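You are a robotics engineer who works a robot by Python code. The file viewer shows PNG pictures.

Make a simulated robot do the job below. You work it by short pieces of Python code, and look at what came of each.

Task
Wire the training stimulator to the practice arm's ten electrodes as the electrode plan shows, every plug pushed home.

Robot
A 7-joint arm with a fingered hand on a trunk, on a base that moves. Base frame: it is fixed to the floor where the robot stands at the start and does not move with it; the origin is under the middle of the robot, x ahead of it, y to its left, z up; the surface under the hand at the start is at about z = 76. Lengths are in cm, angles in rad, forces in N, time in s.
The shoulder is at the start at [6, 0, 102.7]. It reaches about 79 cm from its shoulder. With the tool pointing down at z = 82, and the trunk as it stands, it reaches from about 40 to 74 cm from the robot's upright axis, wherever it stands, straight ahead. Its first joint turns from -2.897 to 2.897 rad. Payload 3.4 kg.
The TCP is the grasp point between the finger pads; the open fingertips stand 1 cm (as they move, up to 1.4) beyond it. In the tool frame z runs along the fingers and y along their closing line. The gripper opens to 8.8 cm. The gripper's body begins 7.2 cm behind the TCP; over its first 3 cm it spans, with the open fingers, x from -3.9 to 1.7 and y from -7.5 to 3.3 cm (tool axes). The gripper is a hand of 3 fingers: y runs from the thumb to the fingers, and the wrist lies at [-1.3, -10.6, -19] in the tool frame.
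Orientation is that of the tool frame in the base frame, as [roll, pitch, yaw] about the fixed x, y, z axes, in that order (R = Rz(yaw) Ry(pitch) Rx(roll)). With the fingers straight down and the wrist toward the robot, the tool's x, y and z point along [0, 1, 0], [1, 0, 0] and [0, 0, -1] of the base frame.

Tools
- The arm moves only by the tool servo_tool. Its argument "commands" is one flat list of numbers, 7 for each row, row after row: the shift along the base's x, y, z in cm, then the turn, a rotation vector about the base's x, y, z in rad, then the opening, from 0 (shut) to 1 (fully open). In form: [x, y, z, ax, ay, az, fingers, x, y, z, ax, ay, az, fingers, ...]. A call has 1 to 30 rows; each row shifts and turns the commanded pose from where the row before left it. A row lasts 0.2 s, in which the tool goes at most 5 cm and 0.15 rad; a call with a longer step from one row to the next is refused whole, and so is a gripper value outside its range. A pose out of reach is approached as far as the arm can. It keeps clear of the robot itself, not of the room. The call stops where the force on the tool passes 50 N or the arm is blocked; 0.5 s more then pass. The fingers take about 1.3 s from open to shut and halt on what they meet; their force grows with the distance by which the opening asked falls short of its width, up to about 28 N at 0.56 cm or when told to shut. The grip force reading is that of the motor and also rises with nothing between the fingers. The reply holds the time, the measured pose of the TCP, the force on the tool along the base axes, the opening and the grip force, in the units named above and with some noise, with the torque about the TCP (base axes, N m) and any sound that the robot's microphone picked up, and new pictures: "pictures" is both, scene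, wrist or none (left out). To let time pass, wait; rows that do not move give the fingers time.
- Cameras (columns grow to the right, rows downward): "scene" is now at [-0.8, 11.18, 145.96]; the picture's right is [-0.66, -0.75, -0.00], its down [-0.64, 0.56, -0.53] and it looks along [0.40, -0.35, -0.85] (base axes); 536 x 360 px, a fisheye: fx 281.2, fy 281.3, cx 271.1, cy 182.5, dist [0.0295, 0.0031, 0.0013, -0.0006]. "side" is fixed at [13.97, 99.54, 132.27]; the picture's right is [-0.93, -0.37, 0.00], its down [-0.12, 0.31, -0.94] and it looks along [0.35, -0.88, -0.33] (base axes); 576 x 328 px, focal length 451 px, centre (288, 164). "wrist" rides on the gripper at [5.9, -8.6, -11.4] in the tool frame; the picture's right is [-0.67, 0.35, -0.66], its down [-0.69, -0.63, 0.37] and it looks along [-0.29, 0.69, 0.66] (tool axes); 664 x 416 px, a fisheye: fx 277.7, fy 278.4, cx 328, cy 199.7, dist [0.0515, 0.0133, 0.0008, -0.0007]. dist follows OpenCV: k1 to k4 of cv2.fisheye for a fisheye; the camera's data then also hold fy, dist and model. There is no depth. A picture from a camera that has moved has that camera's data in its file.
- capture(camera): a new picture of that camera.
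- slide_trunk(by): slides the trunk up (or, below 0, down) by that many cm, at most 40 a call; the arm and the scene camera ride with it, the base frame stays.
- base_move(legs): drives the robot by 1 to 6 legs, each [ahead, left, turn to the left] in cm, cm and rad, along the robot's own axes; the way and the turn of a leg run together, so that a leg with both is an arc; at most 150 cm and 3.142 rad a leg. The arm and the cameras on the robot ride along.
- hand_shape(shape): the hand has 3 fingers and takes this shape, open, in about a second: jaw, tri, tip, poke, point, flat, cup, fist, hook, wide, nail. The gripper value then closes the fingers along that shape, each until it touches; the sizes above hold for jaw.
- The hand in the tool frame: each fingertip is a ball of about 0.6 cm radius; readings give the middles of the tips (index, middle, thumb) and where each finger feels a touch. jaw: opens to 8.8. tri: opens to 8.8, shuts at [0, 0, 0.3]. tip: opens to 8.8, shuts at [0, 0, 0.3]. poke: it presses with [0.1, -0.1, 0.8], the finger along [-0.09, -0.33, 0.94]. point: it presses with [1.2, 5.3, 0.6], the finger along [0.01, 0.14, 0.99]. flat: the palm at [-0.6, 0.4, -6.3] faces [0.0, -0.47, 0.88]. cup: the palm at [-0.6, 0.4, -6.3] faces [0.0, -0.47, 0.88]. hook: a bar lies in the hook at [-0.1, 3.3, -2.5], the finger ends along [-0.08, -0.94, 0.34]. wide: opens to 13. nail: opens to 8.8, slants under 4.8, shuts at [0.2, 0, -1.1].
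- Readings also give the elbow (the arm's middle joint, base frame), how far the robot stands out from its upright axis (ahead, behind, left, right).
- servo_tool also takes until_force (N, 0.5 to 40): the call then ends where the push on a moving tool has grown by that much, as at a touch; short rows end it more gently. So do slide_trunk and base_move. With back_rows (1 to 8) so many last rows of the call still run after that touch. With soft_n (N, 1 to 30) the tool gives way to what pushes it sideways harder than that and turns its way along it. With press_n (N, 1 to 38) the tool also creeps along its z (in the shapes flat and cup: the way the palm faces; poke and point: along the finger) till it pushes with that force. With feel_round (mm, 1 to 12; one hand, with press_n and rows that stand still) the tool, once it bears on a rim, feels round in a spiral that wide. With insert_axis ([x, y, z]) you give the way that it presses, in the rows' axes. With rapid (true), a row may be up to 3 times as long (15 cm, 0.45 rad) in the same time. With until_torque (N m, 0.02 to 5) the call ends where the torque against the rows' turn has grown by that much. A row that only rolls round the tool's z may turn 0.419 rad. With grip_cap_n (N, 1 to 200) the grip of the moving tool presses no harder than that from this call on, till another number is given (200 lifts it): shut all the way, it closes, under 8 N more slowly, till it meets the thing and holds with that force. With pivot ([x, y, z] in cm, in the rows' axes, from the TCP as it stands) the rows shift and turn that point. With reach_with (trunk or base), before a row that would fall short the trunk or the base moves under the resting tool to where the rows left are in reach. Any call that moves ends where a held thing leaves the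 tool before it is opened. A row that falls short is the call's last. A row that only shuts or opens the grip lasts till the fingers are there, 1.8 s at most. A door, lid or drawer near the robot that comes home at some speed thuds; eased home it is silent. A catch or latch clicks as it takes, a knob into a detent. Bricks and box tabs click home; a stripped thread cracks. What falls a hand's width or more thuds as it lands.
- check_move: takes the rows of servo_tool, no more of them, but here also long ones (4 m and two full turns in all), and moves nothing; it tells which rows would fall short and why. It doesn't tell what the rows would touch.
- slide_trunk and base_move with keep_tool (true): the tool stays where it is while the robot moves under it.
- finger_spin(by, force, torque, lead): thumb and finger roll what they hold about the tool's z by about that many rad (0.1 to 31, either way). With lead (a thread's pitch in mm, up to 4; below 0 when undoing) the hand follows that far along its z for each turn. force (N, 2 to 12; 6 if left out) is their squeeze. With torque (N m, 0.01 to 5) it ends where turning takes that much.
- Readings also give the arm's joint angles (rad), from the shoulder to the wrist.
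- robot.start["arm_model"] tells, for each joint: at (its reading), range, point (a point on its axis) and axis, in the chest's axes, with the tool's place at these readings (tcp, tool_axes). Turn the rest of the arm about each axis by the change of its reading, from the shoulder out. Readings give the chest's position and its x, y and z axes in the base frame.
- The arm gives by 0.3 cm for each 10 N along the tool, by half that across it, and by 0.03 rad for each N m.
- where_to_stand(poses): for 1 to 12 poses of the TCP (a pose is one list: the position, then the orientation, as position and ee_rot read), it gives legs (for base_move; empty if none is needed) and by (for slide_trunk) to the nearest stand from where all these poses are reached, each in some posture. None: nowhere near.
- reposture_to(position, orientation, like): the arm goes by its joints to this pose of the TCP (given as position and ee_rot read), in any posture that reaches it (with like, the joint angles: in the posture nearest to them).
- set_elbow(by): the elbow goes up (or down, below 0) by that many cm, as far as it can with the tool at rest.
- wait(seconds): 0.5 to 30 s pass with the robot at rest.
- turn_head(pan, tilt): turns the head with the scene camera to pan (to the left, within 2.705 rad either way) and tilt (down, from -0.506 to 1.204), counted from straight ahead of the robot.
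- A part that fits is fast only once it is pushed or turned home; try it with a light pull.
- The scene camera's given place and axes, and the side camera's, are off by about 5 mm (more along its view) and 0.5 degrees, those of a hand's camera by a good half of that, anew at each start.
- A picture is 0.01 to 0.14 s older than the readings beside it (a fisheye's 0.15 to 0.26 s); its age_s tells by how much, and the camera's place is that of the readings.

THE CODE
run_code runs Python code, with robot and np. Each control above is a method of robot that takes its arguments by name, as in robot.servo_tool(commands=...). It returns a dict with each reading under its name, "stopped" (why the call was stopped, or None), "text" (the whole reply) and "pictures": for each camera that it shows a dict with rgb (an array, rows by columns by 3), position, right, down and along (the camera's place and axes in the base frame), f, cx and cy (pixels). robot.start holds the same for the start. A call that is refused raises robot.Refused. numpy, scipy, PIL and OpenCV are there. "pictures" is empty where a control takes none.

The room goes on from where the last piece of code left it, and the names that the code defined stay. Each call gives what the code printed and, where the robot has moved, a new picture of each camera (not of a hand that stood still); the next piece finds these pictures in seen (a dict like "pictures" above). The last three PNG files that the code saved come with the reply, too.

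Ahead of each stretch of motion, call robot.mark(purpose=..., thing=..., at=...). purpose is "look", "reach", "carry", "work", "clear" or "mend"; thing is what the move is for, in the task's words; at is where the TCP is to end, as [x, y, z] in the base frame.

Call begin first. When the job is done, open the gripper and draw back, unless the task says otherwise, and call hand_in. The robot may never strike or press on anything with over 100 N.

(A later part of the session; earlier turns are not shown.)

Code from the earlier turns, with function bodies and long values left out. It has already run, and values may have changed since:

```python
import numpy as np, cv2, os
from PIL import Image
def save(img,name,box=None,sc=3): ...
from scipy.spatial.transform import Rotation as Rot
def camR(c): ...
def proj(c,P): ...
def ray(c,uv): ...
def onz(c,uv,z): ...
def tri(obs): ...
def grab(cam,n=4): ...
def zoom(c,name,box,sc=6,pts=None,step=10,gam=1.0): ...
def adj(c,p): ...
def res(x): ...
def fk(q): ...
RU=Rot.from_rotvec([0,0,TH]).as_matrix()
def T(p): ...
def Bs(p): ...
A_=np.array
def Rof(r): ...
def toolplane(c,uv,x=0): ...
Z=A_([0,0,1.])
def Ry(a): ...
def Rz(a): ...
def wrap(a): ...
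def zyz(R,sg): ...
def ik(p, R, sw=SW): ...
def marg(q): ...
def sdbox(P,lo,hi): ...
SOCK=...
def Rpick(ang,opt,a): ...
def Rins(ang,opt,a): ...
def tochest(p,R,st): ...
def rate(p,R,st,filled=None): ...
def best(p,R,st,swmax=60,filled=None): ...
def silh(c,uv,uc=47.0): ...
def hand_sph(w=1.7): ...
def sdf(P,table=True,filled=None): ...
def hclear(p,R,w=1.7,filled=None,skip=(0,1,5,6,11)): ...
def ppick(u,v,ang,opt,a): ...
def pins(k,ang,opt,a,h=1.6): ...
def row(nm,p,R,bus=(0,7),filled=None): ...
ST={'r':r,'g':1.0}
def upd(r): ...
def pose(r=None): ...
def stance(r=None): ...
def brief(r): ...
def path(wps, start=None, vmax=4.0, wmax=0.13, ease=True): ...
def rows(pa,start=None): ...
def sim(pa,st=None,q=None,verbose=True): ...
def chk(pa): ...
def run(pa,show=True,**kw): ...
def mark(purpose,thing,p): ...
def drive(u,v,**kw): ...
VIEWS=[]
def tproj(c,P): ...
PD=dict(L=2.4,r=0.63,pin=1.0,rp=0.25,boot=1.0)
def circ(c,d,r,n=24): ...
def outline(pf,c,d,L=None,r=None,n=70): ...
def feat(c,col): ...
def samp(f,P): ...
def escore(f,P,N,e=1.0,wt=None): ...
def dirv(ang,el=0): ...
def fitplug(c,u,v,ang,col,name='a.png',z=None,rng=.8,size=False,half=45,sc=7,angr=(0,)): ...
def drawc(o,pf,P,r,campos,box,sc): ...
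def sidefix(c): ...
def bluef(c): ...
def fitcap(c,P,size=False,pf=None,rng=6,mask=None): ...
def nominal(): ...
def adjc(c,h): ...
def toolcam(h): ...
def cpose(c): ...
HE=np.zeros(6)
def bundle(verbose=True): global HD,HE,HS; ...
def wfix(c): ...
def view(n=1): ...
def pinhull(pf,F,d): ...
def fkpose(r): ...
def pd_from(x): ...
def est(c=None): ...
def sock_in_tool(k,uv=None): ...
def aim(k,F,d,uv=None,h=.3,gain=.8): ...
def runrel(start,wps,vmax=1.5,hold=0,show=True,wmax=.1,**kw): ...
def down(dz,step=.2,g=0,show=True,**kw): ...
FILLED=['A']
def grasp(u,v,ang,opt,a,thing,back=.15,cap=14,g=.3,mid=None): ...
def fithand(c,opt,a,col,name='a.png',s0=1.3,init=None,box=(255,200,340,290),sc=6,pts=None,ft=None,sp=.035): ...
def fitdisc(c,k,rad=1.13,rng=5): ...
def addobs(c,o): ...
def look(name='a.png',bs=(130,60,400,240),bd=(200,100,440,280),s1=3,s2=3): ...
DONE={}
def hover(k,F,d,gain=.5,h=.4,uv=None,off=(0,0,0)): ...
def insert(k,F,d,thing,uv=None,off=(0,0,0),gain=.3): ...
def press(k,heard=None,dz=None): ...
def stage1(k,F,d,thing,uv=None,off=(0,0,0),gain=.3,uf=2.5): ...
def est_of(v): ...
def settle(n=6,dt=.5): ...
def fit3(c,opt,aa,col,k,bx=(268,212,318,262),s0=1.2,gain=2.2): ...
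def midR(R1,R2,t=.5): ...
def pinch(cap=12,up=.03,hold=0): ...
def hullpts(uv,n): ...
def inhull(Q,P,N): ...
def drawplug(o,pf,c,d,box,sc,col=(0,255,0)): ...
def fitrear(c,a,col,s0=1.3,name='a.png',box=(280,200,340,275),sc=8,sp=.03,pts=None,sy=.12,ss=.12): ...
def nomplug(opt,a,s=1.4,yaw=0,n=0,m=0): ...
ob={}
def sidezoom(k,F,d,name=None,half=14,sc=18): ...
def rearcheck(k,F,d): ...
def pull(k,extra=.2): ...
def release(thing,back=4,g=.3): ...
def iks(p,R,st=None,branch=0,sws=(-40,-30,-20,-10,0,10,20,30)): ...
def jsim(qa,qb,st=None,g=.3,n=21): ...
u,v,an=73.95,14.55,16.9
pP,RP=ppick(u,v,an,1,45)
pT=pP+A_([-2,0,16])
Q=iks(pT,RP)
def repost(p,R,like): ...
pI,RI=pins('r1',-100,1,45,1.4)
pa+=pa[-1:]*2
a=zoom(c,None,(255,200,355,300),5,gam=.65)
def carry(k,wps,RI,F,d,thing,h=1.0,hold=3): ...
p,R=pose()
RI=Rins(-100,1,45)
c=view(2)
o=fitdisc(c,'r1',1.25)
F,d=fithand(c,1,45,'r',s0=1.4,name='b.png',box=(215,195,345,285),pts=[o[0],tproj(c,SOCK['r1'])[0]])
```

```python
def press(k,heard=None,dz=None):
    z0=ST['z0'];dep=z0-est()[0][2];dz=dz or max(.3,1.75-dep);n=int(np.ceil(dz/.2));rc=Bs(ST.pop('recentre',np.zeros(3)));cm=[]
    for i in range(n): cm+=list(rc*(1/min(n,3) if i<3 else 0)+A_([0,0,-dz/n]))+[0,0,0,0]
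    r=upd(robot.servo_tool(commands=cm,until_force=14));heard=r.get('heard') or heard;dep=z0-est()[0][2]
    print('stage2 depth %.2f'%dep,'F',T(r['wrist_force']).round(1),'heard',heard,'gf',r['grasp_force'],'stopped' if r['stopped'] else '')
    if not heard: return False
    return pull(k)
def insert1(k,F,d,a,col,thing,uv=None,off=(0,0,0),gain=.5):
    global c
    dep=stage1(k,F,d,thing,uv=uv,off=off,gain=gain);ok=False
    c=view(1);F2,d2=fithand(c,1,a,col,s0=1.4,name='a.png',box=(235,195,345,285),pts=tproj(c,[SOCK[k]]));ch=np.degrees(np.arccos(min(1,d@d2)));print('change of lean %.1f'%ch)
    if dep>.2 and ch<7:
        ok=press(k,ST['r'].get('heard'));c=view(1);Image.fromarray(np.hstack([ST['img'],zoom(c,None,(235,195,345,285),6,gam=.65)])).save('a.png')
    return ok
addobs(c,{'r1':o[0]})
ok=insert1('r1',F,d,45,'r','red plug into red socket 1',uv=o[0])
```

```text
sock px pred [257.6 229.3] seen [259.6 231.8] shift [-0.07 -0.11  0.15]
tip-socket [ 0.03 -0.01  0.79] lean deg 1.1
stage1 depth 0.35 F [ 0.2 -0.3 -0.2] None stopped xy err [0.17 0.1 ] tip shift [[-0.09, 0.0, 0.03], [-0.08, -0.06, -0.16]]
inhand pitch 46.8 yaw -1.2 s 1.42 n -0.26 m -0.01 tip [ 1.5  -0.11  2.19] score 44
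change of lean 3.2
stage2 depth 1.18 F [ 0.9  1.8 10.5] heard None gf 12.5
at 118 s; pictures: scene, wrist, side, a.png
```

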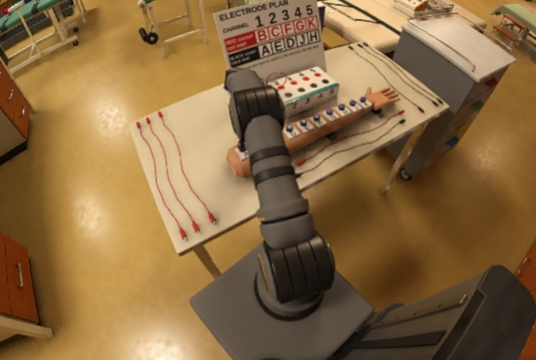

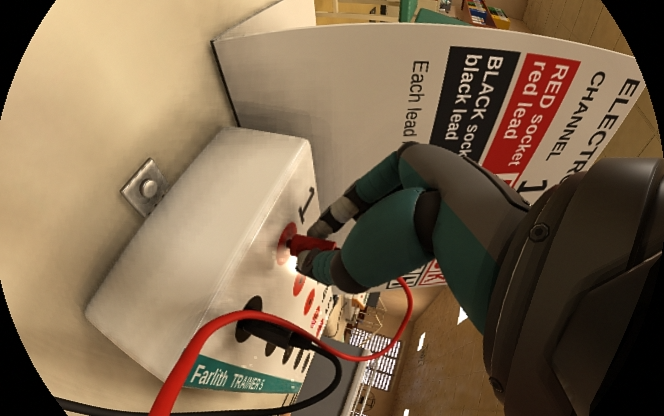

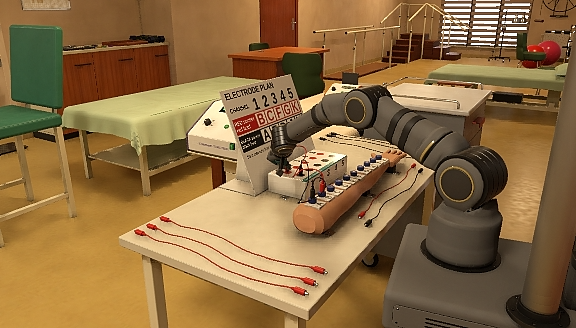

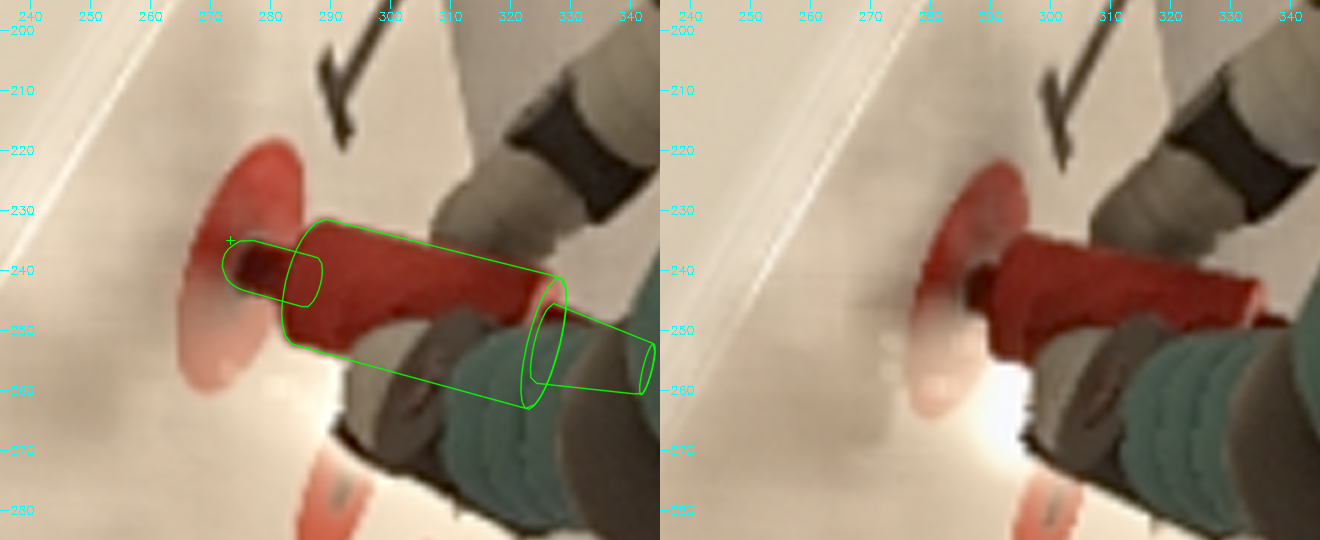

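```python
cm=(list(Bs([-.08,.04,-.15]))+[0,0,0,0])*2+[0,0,-.15,0,0,0,0]*2
r=upd(robot.servo_tool(commands=cm,until_force=9,grip_cap_n=17));brief(r)
if r.get('heard'): pull('r1')
c=view(1);zoom(c,'a.png',(235,195,345,285),6,gam=.65)
```

```text
t 119.5 stop: None | p [ 67.33 -12.6   83.43] F [ 2.6  4.3 10.3] Tq [-0.02 -0.02 -0.04] w 0.65 gf 16.8 q [ 0.44  1.08 -0.03  1.05  1.85 -0.52 -2.5 ]
    {'fingertips': [[0.1, 0.65, 0.27], [-0.79, -0.13, -4.99], [0.15, -0.46, 0.12]], 'touch': [[-0.18, 0.47, 0.61], None, [-0.01, -0.59, 0.67]], "joints allow a turn about the tool's z of": [0.873, -0.175]}
at 119 s; pictures: scene, wrist, side, a.png
```

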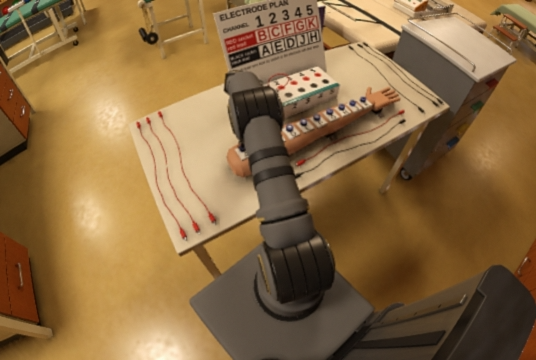

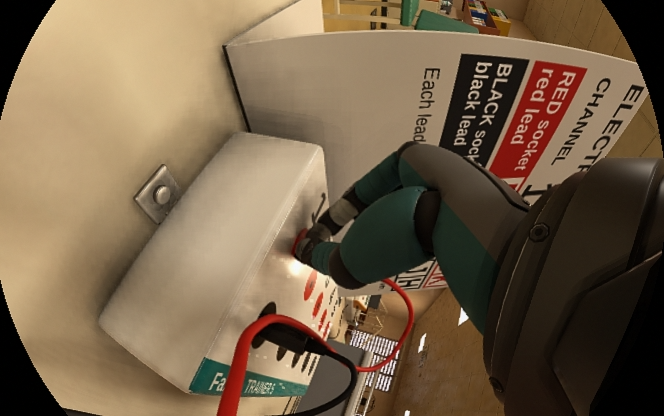

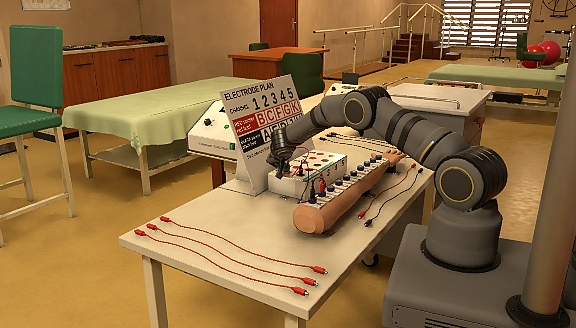

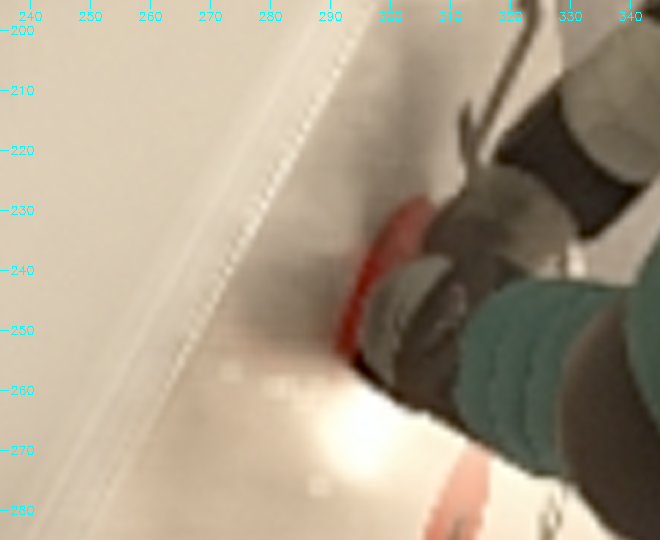

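```python
D=adjc(grab('side',4),HD);zoom(D,'a.png',(265,135,335,195),14,gam=.7,pts=tproj(D,[SOCK['r1'],SOCK['r2']]))
zoom(c,'b.png',(270,200,450,416),4,gam=.55)
```

```text
at 119 s; pictures: a.png, b.png
```

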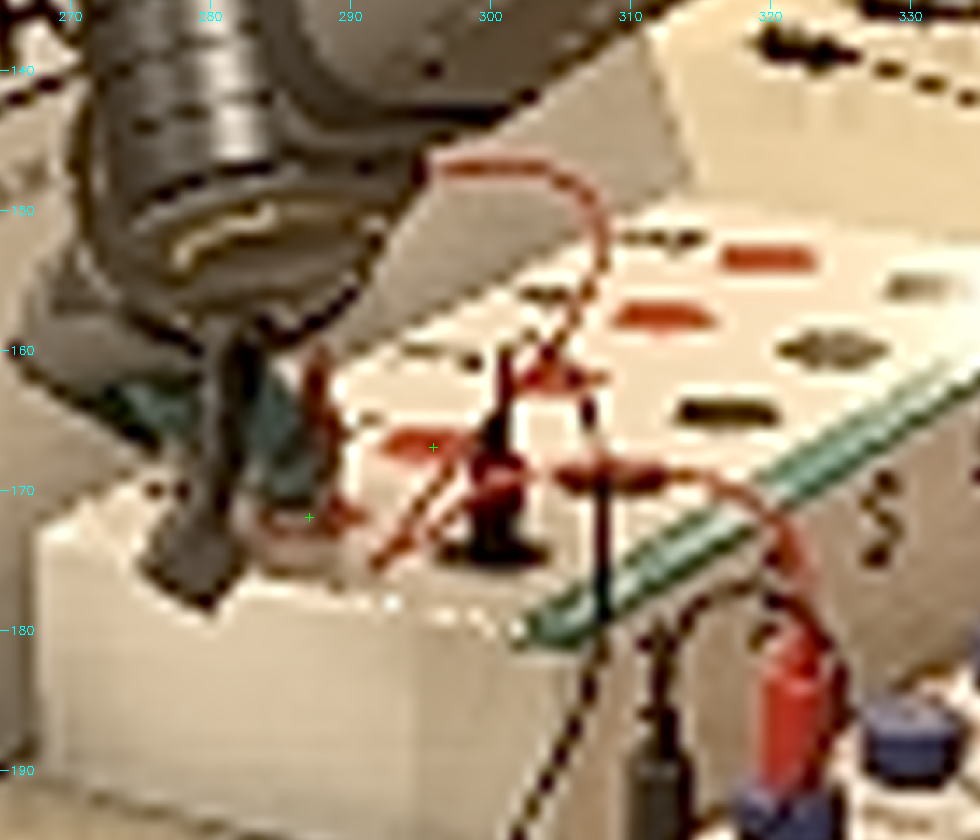

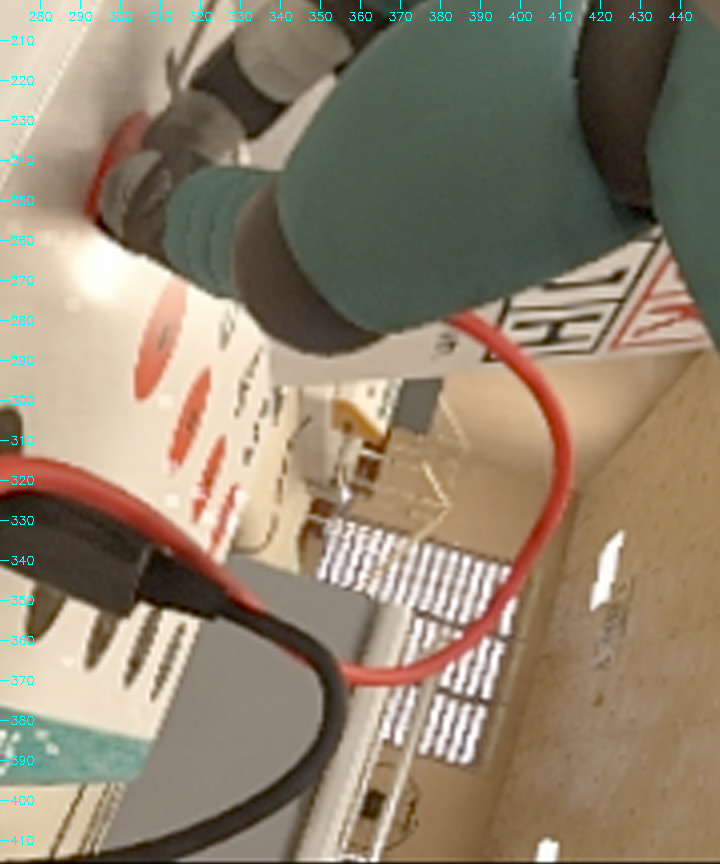

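```python
mark('mend','red plug half way in red socket 1',pose()[0]+Z*1.4)
r=upd(robot.servo_tool(commands=[0,0,.3,0,0,0,.2, 0,0,.3,0,0,0,.3, 0,0,.6,0,0,0,.3, 0,0,.6,0,0,0,.3]+[0,0,0,0,0,0,.3]*3));ST['g']=.3;brief(r)
c=view(2);bx=(235,195,355,295);o=zoom(c,None,bx,7,gam=.65,pts=tproj(c,[SOCK['r1']]));o2=o.copy()
drawplug(o2,lambda P:tproj(c,P),SOCK['r1']+A_([-.05,-.1,.12+1.2+.4]),-Z,bx,7);Image.fromarray(np.vstack([o,o2])).save('a.png')
```

```text
t 120.9 stop: None | p [ 67.1  -13.02  84.81] F [-0.9 -0.3 -0.4] Tq [0.01 0.03 0.  ] w 2.89 gf 0.1 q [ 0.46  1.05 -0.01  1.07  1.87 -0.54 -2.54]
    {'mean force': [-0.35, 0.18, 0.2], 'fingertips': [[0.02, 1.97, 0.28], [-0.75, -0.35, -4.04], [0.05, -1.96, 0.18]], "joints allow a turn about the tool's z of": [1.047, -0.175]}
at 121 s; pictures: scene, wrist, side, a.png
```

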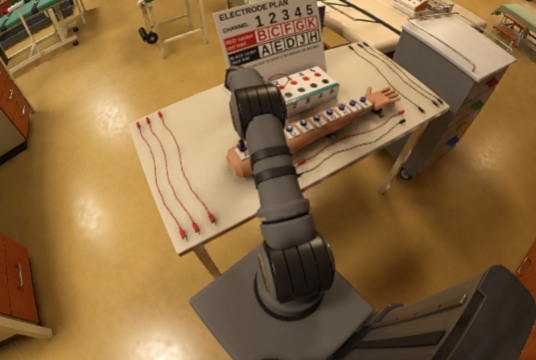

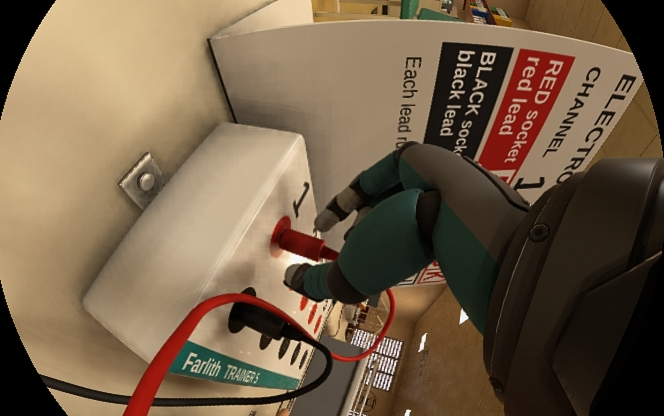

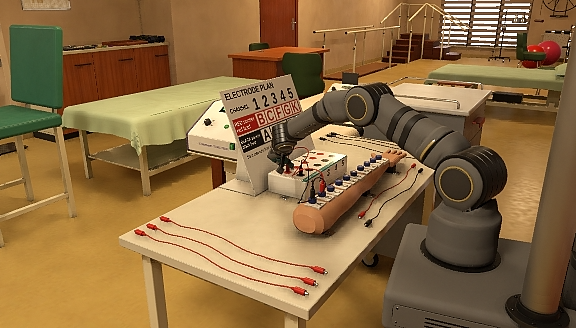

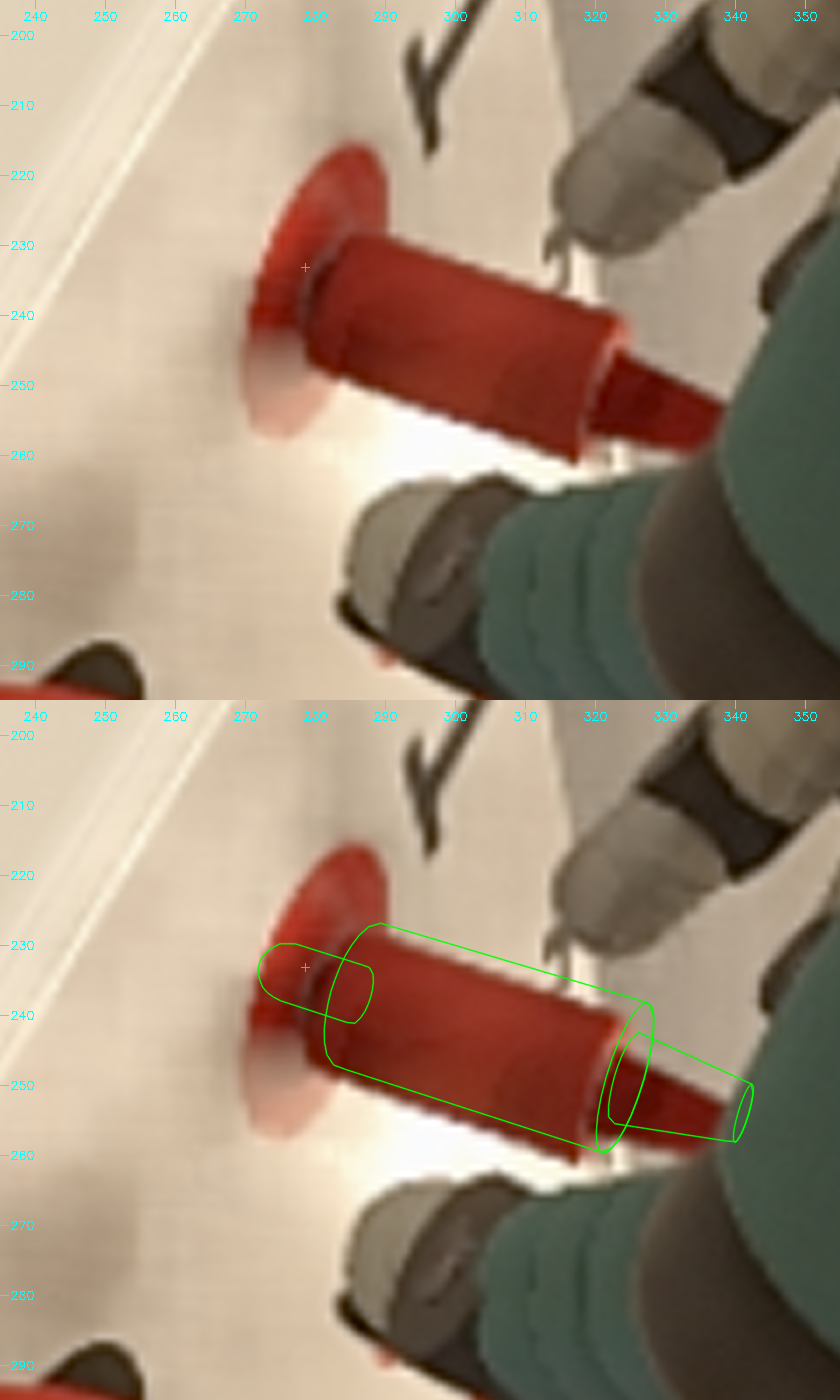

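```python
mark('work','red plug into red socket 1',pose()[0]+A_([0,-.4,-.6]))
dlt=Bs(A_([-.07,-.42,-.2]))
r=upd(robot.servo_tool(commands=list(dlt)+[0,0,0,.3]+[0,0,0,0,0,0,.3]+[0,0,0,0,0,0,0],grip_cap_n=18));ST['g']=0;brief(r)
c=view(1);F,d=fithand(c,1,45,'r',s0=1.55,name='b.png',box=(235,195,345,285))
r=upd(robot.servo_tool(commands=[0,0,-.18,0,0,0,0]*5,until_force=16));brief(r)
if r.get('heard'): pull('r1')
c=view(1);zoom(c,'a.png',(235,195,345,285),6,gam=.65)
```

```text
t 123.4 stop: None | p [ 67.1  -13.47  84.5 ] F [0.2 1.  0.5] Tq [-0.   -0.04 -0.01] w 0.73 gf 18.3 q [ 0.47  1.06 -0.01  1.06  1.87 -0.53 -2.54]
    {'mean force': [0.44, 0.11, 0.06], 'fingertips': [[-0.1, 1.03, 0.29], [-0.73, -0.23, -4.52], [0.09, -0.91, 0.12]], 'touch': [[0.12, 0.73, 0.26], None, [0.02, -0.58, 0.22]], "joints allow a turn about the tool's z of": [1.047, -0.175]}
inhand pitch 47.3 yaw 3.1 s 1.73 n -0.05 m 0.02 tip [1.77 0.26 2.2 ] score 39
t 124.9 stop: None | p [ 67.1  -13.35  84.08] F [ 0.1  0.  10. ] Tq [-0.04 -0.03 -0.06] w 0.71 gf 17.7 q [ 0.46  1.07 -0.02  1.05  1.85 -0.53 -2.52]
    {'fingertips': [[-0.1, 1.03, 0.29], [-0.72, -0.09, -5.0], [-0.18, -0.9, 0.2]], 'touch': [[0.02, 0.7, 0.29], None, [-0.2, -0.5, 0.17]], "joints allow a turn about the tool's z of": [0.873, -0.175], 'heard': 'snap'}
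pull depth 0.81 F [ 1.9  1.9 -0.1] mean [1.05, 1.0, 0.38] None
CHECK
at 127 s; pictures: scene, wrist, side, b.png, a.png
```

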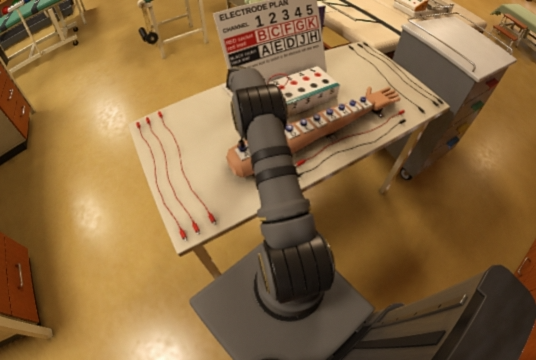

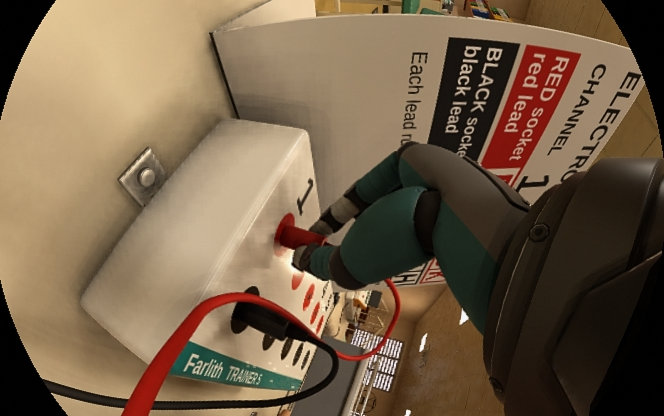

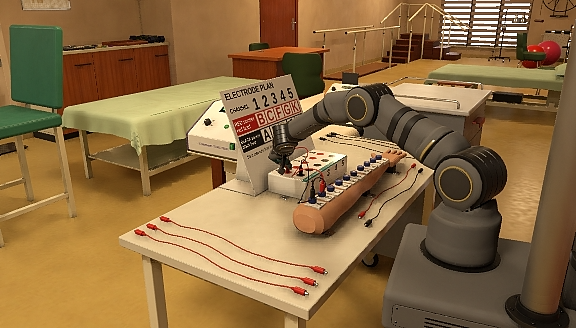

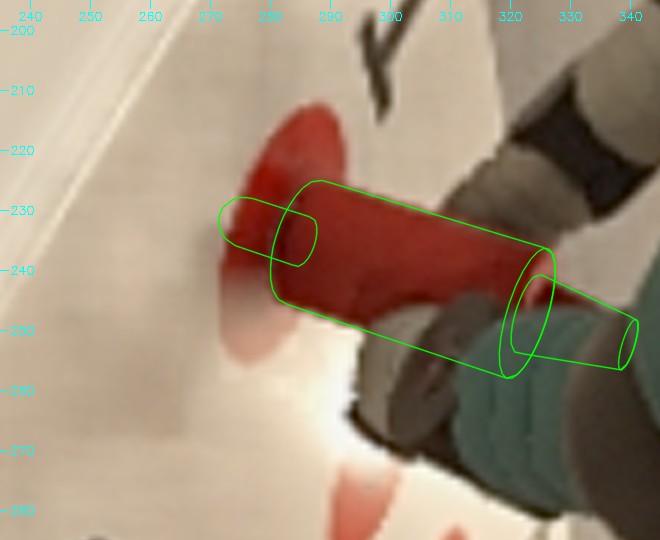

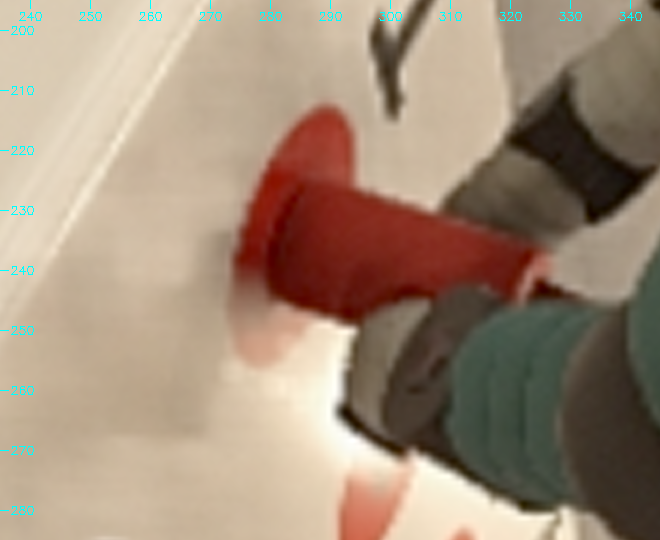

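```python
def pull(k,extra=.25):
    z0=ST['z0'];ok=False
    for i in range(3):
        fz=ST['r']['wrist_force'][2] if i==0 else f;up=max(fz,0)/15+extra;n=max(1,int(np.ceil(up/.3)))
        r=upd(robot.servo_tool(commands=[0,0,up/n,0,0,0,0]*n+[0,0,0,0,0,0,0]*2));f=(r['wrist_force'][2]+r['mean force'][2])/2
        if f<-1.6 or r.get('heard'):break
    dep=z0-est()[0][2];print('pull n=%d depth %.2f'%(i+1,dep),'F',T(r['wrist_force']).round(1),'mean',r.get('mean force'),r.get('heard'))
    ok=f<-1.6 and not r.get('heard')
    if ok: DONE[k]=True;FILLED.append(k) if k not in FILLED else None
    print('HOLDS' if ok else 'CHECK');return ok
pull('r1',.3)
c=view(1);zoom(c,'a.png',(235,195,345,285),5,gam=.65)
addobs(wfix([v for v in VIEWS if abs(v['r']['t']-88.2)<.05][-1]),dict(ob,B=(313.6,294.2)));bundle()
```

```text
pull n=1 depth 0.62 F [-1.4  0.7 -4.6] mean [-0.5, 1.6, -3.66] None
HOLDS
HE [ 0.13   0.337 -0.116  0.002 -0.003  0.   ] tool offs [-0.28 -0.25 -0.04] rms 0.71
w 33 mean [-0.06  0.09] max 1.2 tfl | s 37 mean [-0.  0.] max 0.9 ptl | d 48 mean [-0.  0.] max 0.9 tbl | w 19 mean [-0.35 -0.14] max 0.9 H | w 17 mean [0.98 0.49] max 3.3 B | w 2 mean [1.3  1.76] max 4.0 A | w 1 mean [-0.57  0.66] max 0.7 Ml | w 10 mean [-0.05  0.13] max 0.7 b1 | w 1 mean [-0.93 -3.09] max 3.1 r1 | w 9 mean [ 0.15 -0.56] max 0.7 b4 | 
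[[-0.2, 0.4], [-0.4, 1.2], [-1.1, 0.2], [-0.2, 1.4]]
{'A': [47.08, 6.64, 85.75], 'B': [47.06, 1.43, 85.6], 'C': [47.05, -3.77, 85.3], 'D': [47.05, -8.98, 85.28], 'E': [47.04, -14.18, 85.06], 'F': [47.03, -19.38, 84.69], 'G': [47.02, -24.58, 84.85], 'H': [47.0, -29.78, 84.7], 'J': [46.98, -34.98, 84.37], 'K': [46.95, -40.18, 84.01], 'r1': [67.08, -13.39, 82.5], 'b1': [62.29, -13.35, 82.49], 'r2': [67.1, -18.89, 82.49], 'b2': [62.32, -18.85, 82.49], 'r3': [67.12, -24.39, 82.49], 'b3': [62.34, -24.35, 82.49], 'r4': [67.14, -29.9, 82.49], 'b4': [62.36, -29.86, 82.49], 'r5': [67.16, -35.4, 82.49], 'b5': [62.38, -35.36, 82.49]}
at 128 s; pictures: scene, wrist, side, a.png
```

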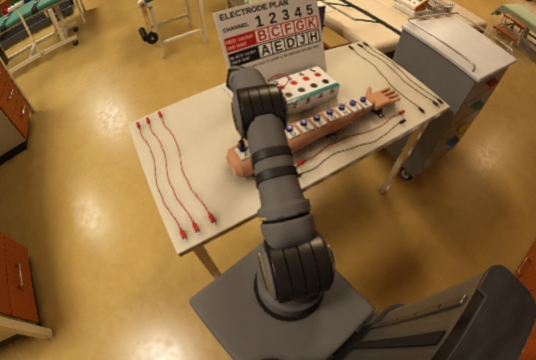

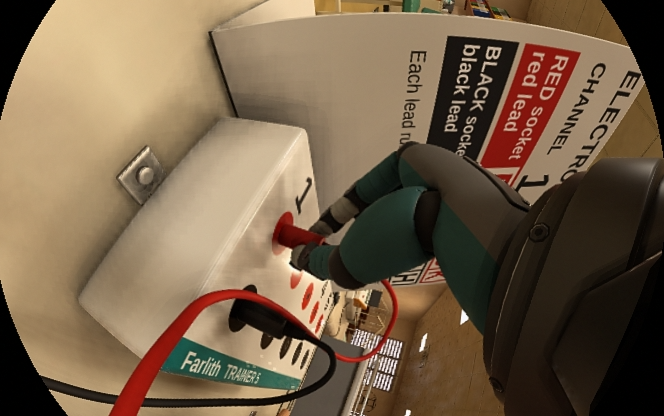

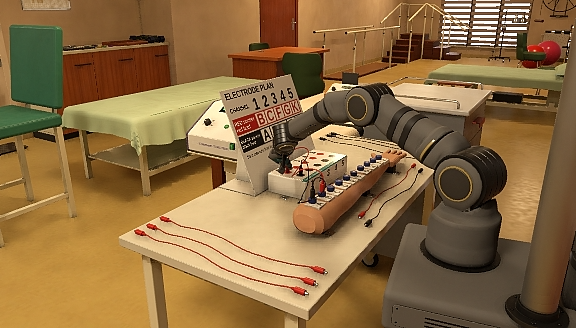

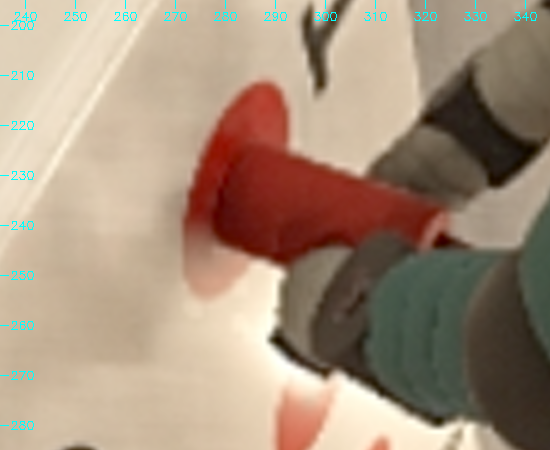

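```python
for k in SOCK:
    if k[0] in'rb':SOCK[k]=SOCK[k]+A_([-.03,-.06,.05])
release('red plug in socket 1')
p,R=pose();pP,RP=ppick(36.3,22.9,182,-1,45);print(hclear(pP,RP))
pa=path([(p-R[:,2]*5+Z*1,R,.3),(A_([64,0,98]),midR(R,RP,.15),.3),(A_([48,22,98]),midR(R,RP,.7),.3),(pP+A_([0,1,11]),RP,.3),(pP+A_([0,0,5]),RP,.3)]);pa+=pa[-1:]*2;q=sim(pa);t=chk(pa)
if t.startswith('every'):
    mark('reach','near plug of the second red lead',pP);r=run(pa);c=view()
    uva=fitplug(c,36.3,22.9,182,'r',half=40,sc=5,name='b.png');look()
```

```text
released w 2.56 None None
(np.float64(1.7), 7)
  n=21 margin 0.06 dq 0.16 hand 1.7 (row 0) forearm 10.1 wristR 44 sw 0..14 qend [ 0.02  0.84  0.33  1.64  2.62 -1.68 -1.15]
  check: every row is in reach
t 133.8 stop: None | p [36.44 22.96 82.14] F [-0.5  1.  -0.3] Tq [-0.03 -0.04 -0.01] w 2.54 gf 0.0 q [-0.13  0.81  0.14  1.64  2.72 -1.64 -1.24]
    {'mean force': [0.36, 0.03, -1.12], 'fingertips': [[0.08, 1.88, 0.48], [-0.7, -0.29, -3.98], [-0.11, -1.94, 0.31]], "joints allow a turn about the tool's z of": [0.698, -2.269]}
plug [36.28 22.81] ang 180.6 [] score 0.61
at 134 s; pictures: scene, wrist, side, b.png, a.png
```

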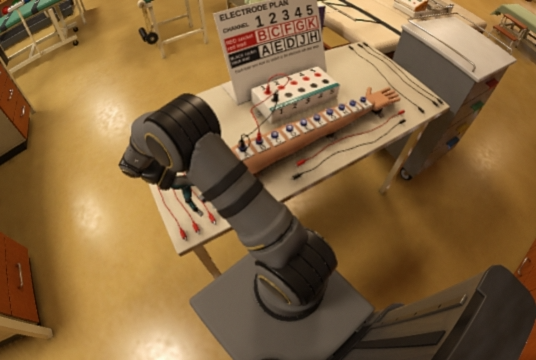

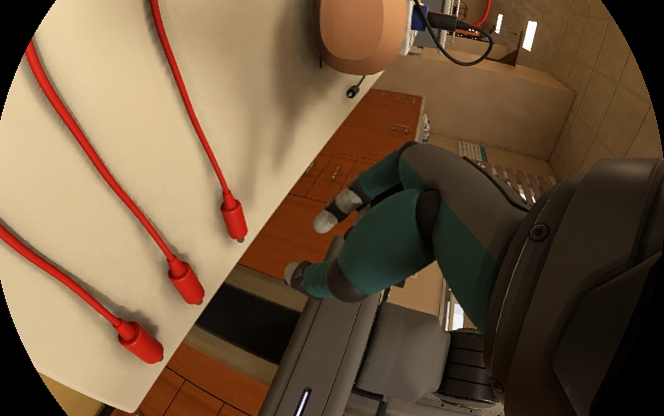

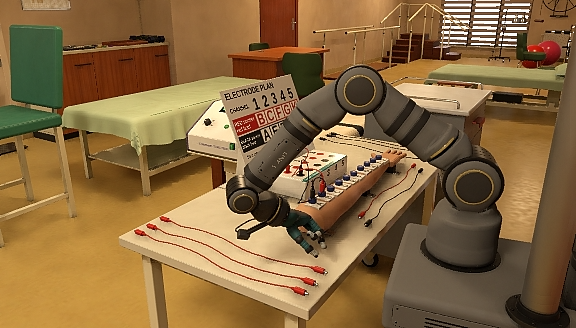

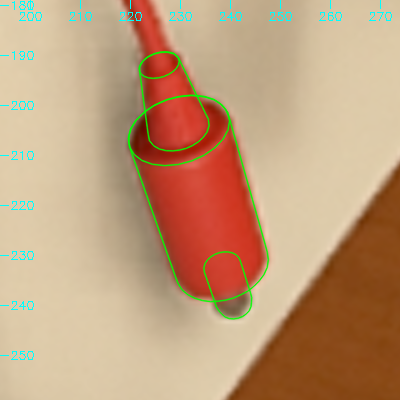

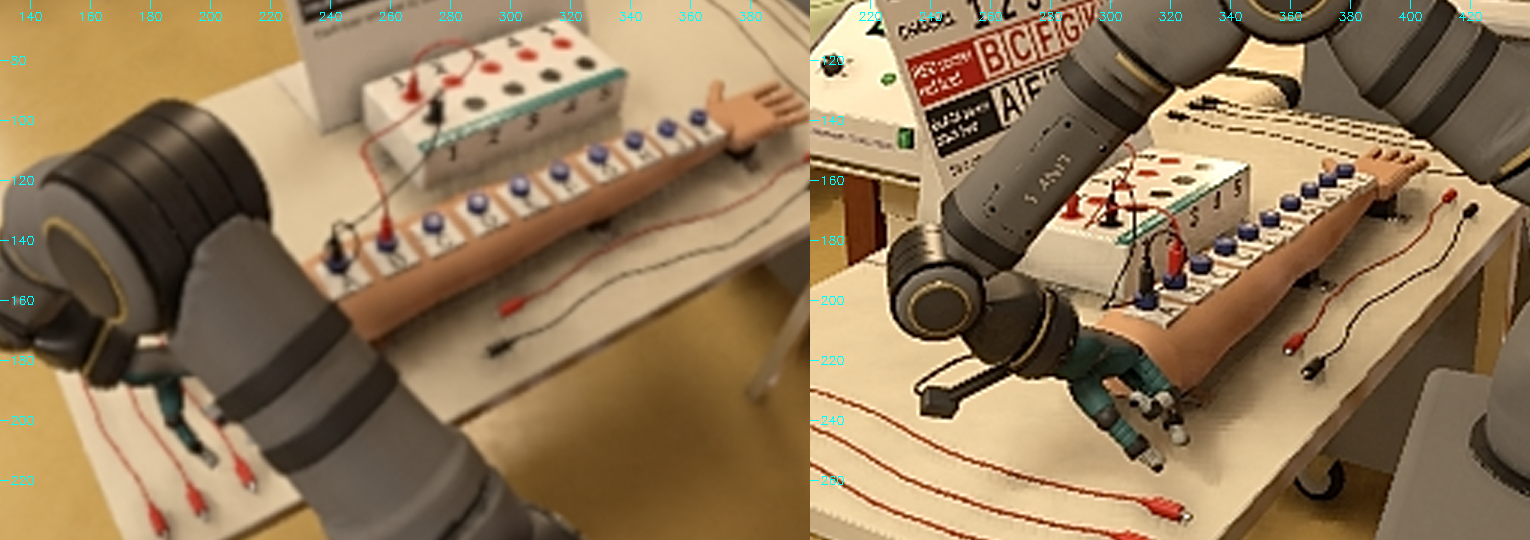

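```python
pP,RP=ppick(36.28,22.81,181,-1,45)
def DP(pa,st=None,q=None):
    # best continuous joint path (max-min margin)
    st=st or stance();q=A_(ST['r']['joint angles']) if q is None else q;sws=np.radians(np.arange(-90,91,3.));prev=q[None];val=A_([9.]);back=[];Qs=[]
    for p,R,g in pa:
        o=ik(*tochest(p,R,st)[:2],sws)
        if o is None:return None
        Q=o[0].reshape(-1,7);ok=np.abs(Q[:,None]-prev[None]).max(-1)<.4;v=np.where(ok,val[None],-9);b=v.argmax(1);val=np.minimum(v.max(1),marg(Q)+.3*(len(Qs)<3));prev=Q;back.append(b);Qs.append(Q)
    i=val.argmax();return val[i].round(2),prev[i].round(2)
for ang in(-10,10,30,50):
    pI,RI=pins('C',ang,-1,45,1.4)
    pa=path([(pP,RP,.3),(pP+Z*4,RP,0),(A_([37,14,96]),midR(RP,RI,.35),0),(A_([41,3,101]),midR(RP,RI,.75),0),(pI+Z*9,RI,0),(pI,RI,0)],vmax=4.5,wmax=.13);print(ang,hclear(pI,RI),DP(pa));sim(pa);chk(pa)
```

```text
-10 (np.float64(1.5), 0) (np.float64(0.14), array([-0.58,  0.55, -1.04,  2.42,  0.87, -0.36,  1.05]))
  n=18 margin 0.14 dq 0.49 hand 1.6 (row 17) forearm 11.2 wristR 25 sw -8..16 qend [ 1.2   0.4   0.78  2.42  1.02 -0.9   0.41]
  check: every row is in reach
10 (np.float64(1.6), 0) (np.float64(0.08), array([ 1.48,  0.36,  0.81,  2.48,  0.41, -0.64,  0.54]))
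  n=18 margin 0.08 dq 1.05 hand 1.6 (row 17) forearm 11.5 wristR 23 sw -16..10 qend [-0.16  0.38 -0.84  2.48 -0.03 -0.55  1.38]
  check: every row is in reach
30 (np.float64(1.7), 0) (np.float64(0.16), array([-0.34,  0.94, -1.29,  2.4 ,  2.42,  1.11, -1.02]))
  n=18 margin 0.10 dq 0.46 hand 1.6 (row 17) forearm 11.7 wristR 22 sw 0..20 qend [-1.39 -0.46 -2.27  2.4   2.76  0.44 -2.32]
  check: every row is in reach
50 (np.float64(1.8), 10) (np.float64(0.23), array([ 2.16,  1.02,  1.24,  2.21,  2.17, -0.04, -2.41]))
  n=18 margin 0.10 dq 0.39 hand 1.8 (row 17) forearm 12.1 wristR 23 sw -4..56 qend [-0.98 -1.02 -1.9   2.21  2.17 -0.04 -2.41]
  check: every row is in reach
at 134 s; pictures: scene, wrist, side
```

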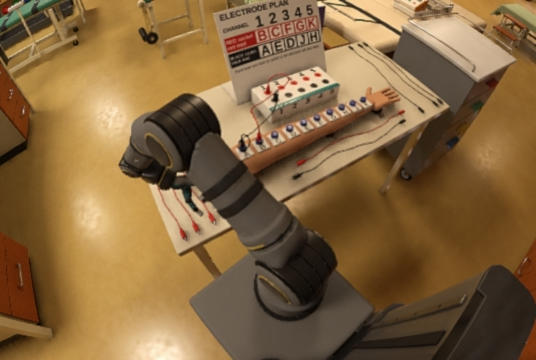

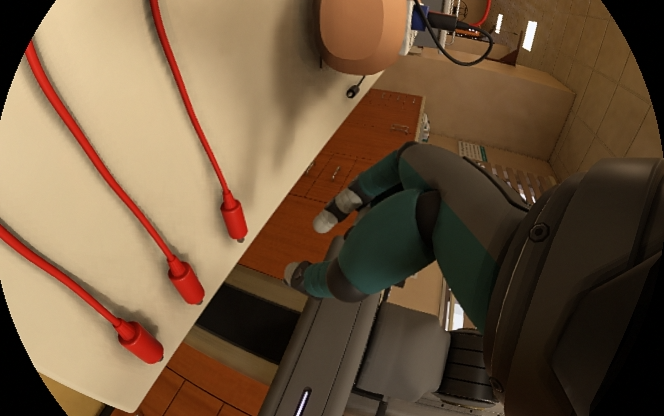

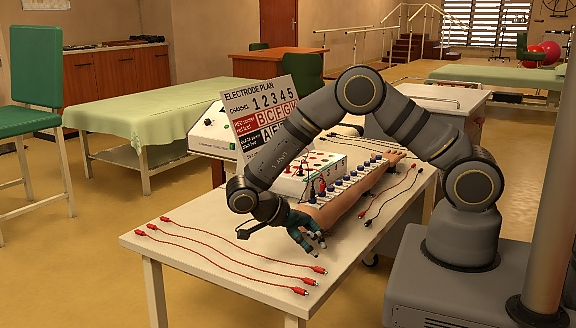

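```python
def pinch(cap=16,dz=.18):
    r=upd(robot.servo_tool(commands=[0,0,-dz,0,0,0,ST['g']]+[0,0,0,0,0,0,0.0],grip_cap_n=cap));ST['g']=0;brief(r);return r
r=grasp(36.28,22.81,181,-1,45,'near plug of the second red lead',back=.2)
r=pinch()
def rearshow(F,d,k=None,name='a.png'):
    bx=(275,205,345,295);b=zoom(c,None,bx,6,gam=.7,pts=tproj(c,[SOCK[k]]) if k else None);b2=b.copy();drawplug(b2,lambda P:proj(toolcam(HE),P),F-d*1.2,d,bx,6);Image.fromarray(np.hstack([b,b2])).save(name)
c=view();F,d=fitrear(c,45,'r',s0=1.5,name='a.png',sc=6)
```

```text
t 136.6 stop: stopped in row 5: the force on the tool changed by as much as was asked; the commanded pose now lies on the row's line, as far along as the tool got | p [36.63 22.96 77.  ] F [ 0.1 -0.1 -0.3] Tq [-0.01  0.03  0.01] w 2.53 gf 0.1 q [-0.07  0.97  0.21  1.57  2.66 -1.59 -1.17]
    {'fingertips': [[0.0, 1.88, 0.36], [-0.7, -0.29, -3.98], [-0.11, -1.94, 0.31]], "joints allow a turn about the tool's z of": [0.698, -2.269], 'stopped in row 5': "the force on the tool changed by as much as was asked; the commanded pose now lies on the row's line, as far along as the tool got"}
t 137.9 stop: None | p [36.69 22.76 76.91] F [-0.6 -1.1  3.8] Tq [-0.05  0.04 -0.02] w 0.05 gf 15.4 q [-0.07  0.97  0.21  1.57  2.66 -1.59 -1.16]
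    {'fingertips': [[0.12, 0.73, 0.48], [-0.7, -0.29, -3.98], [-0.12, -1.25, 0.3]], 'touch': [[0.15, 0.62, 0.62], None, [-0.04, -0.88, 0.33]], "joints allow a turn about the tool's z of": [0.698, -2.269]}
rear pitch 43.4 yaw -2.5 s 1.34 n -0.05 m 0.10 tip [-1.7  -0.26  1.93] score/yaw [(42, -2), (42, -2), (42, -3), (42, -2), (42, -3), (42, -3)]
at 138 s; pictures: scene, wrist, side, a.png
```

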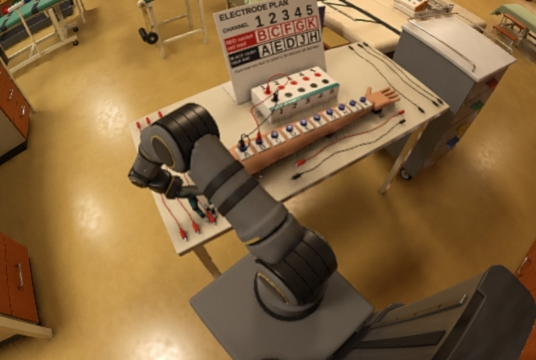

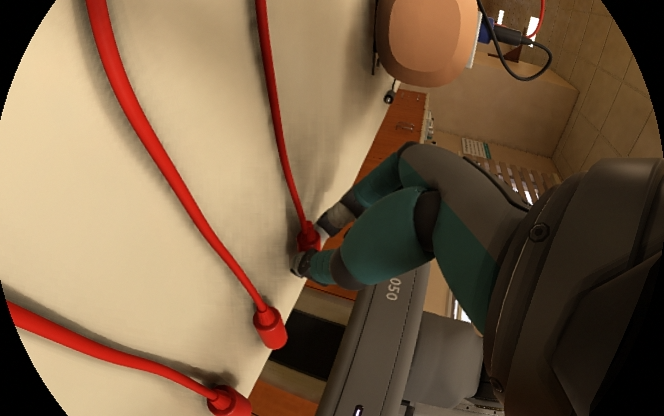

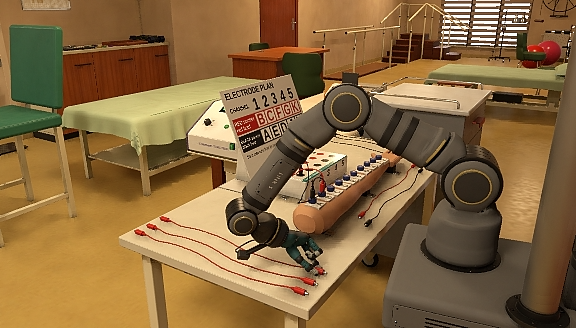

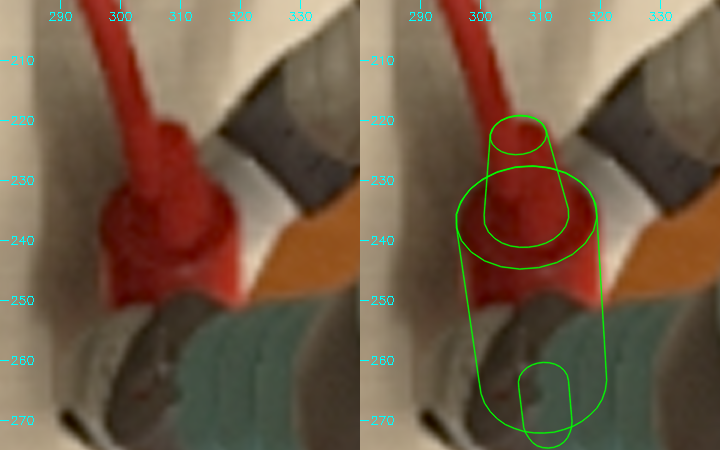

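```python
p,R=pose();RI=Rins(-12,-1,45);F,d=nomplug(-1,45,1.45)
r=carry('C',[(p+A_([-.3,0,4]),R,0),(A_([38,15,96]),midR(R,RI,.35),0),(A_([42,2,101]),midR(R,RI,.78),0)],RI,F,d,'red plug to electrode C',h=.7)
c=view(2);F,d=nomplug(-1,45,1.45);_=aim('C',F,d);rearcheck('C',F,d);print(ST['r']['fingertips'])
```

```text
n=19 margin 0.15 dq 0.40 hand 3.0 (row 15) forearm 12.1 wristR 26 sw 0..12 qend [ 0.43  0.23  0.    2.41  1.16 -0.68  0.47]
  check: every row is in reach
  home clear (np.float64(1.6), 0)
t 141.9 stop: None | p [46.83 -3.63 88.61] F [ 0.  -0.6  0.3] Tq [-0.02 -0.01  0.02] w 0.44 gf 7.4 q [ 0.38  0.23 -0.05  2.42  1.16 -0.67  0.48]
    {'mean force': [-0.06, 0.05, -0.34], 'fingertips': [[0.24, 0.79, 0.48], [-0.64, -0.15, -4.95], [0.22, -1.22, 0.28]], 'touch': [[0.18, 0.53, 0.44], None, [0.19, -0.89, 0.24]], "joints allow a turn about the tool's z of": [4.887, -6.283]}
tip-socket [0.15 0.24 0.74] lean deg 0.2
[[0.24, 0.79, 0.48], [-0.64, -0.15, -4.95], [0.22, -1.22, 0.28]]
at 142 s; pictures: scene, wrist, side, a.png
```

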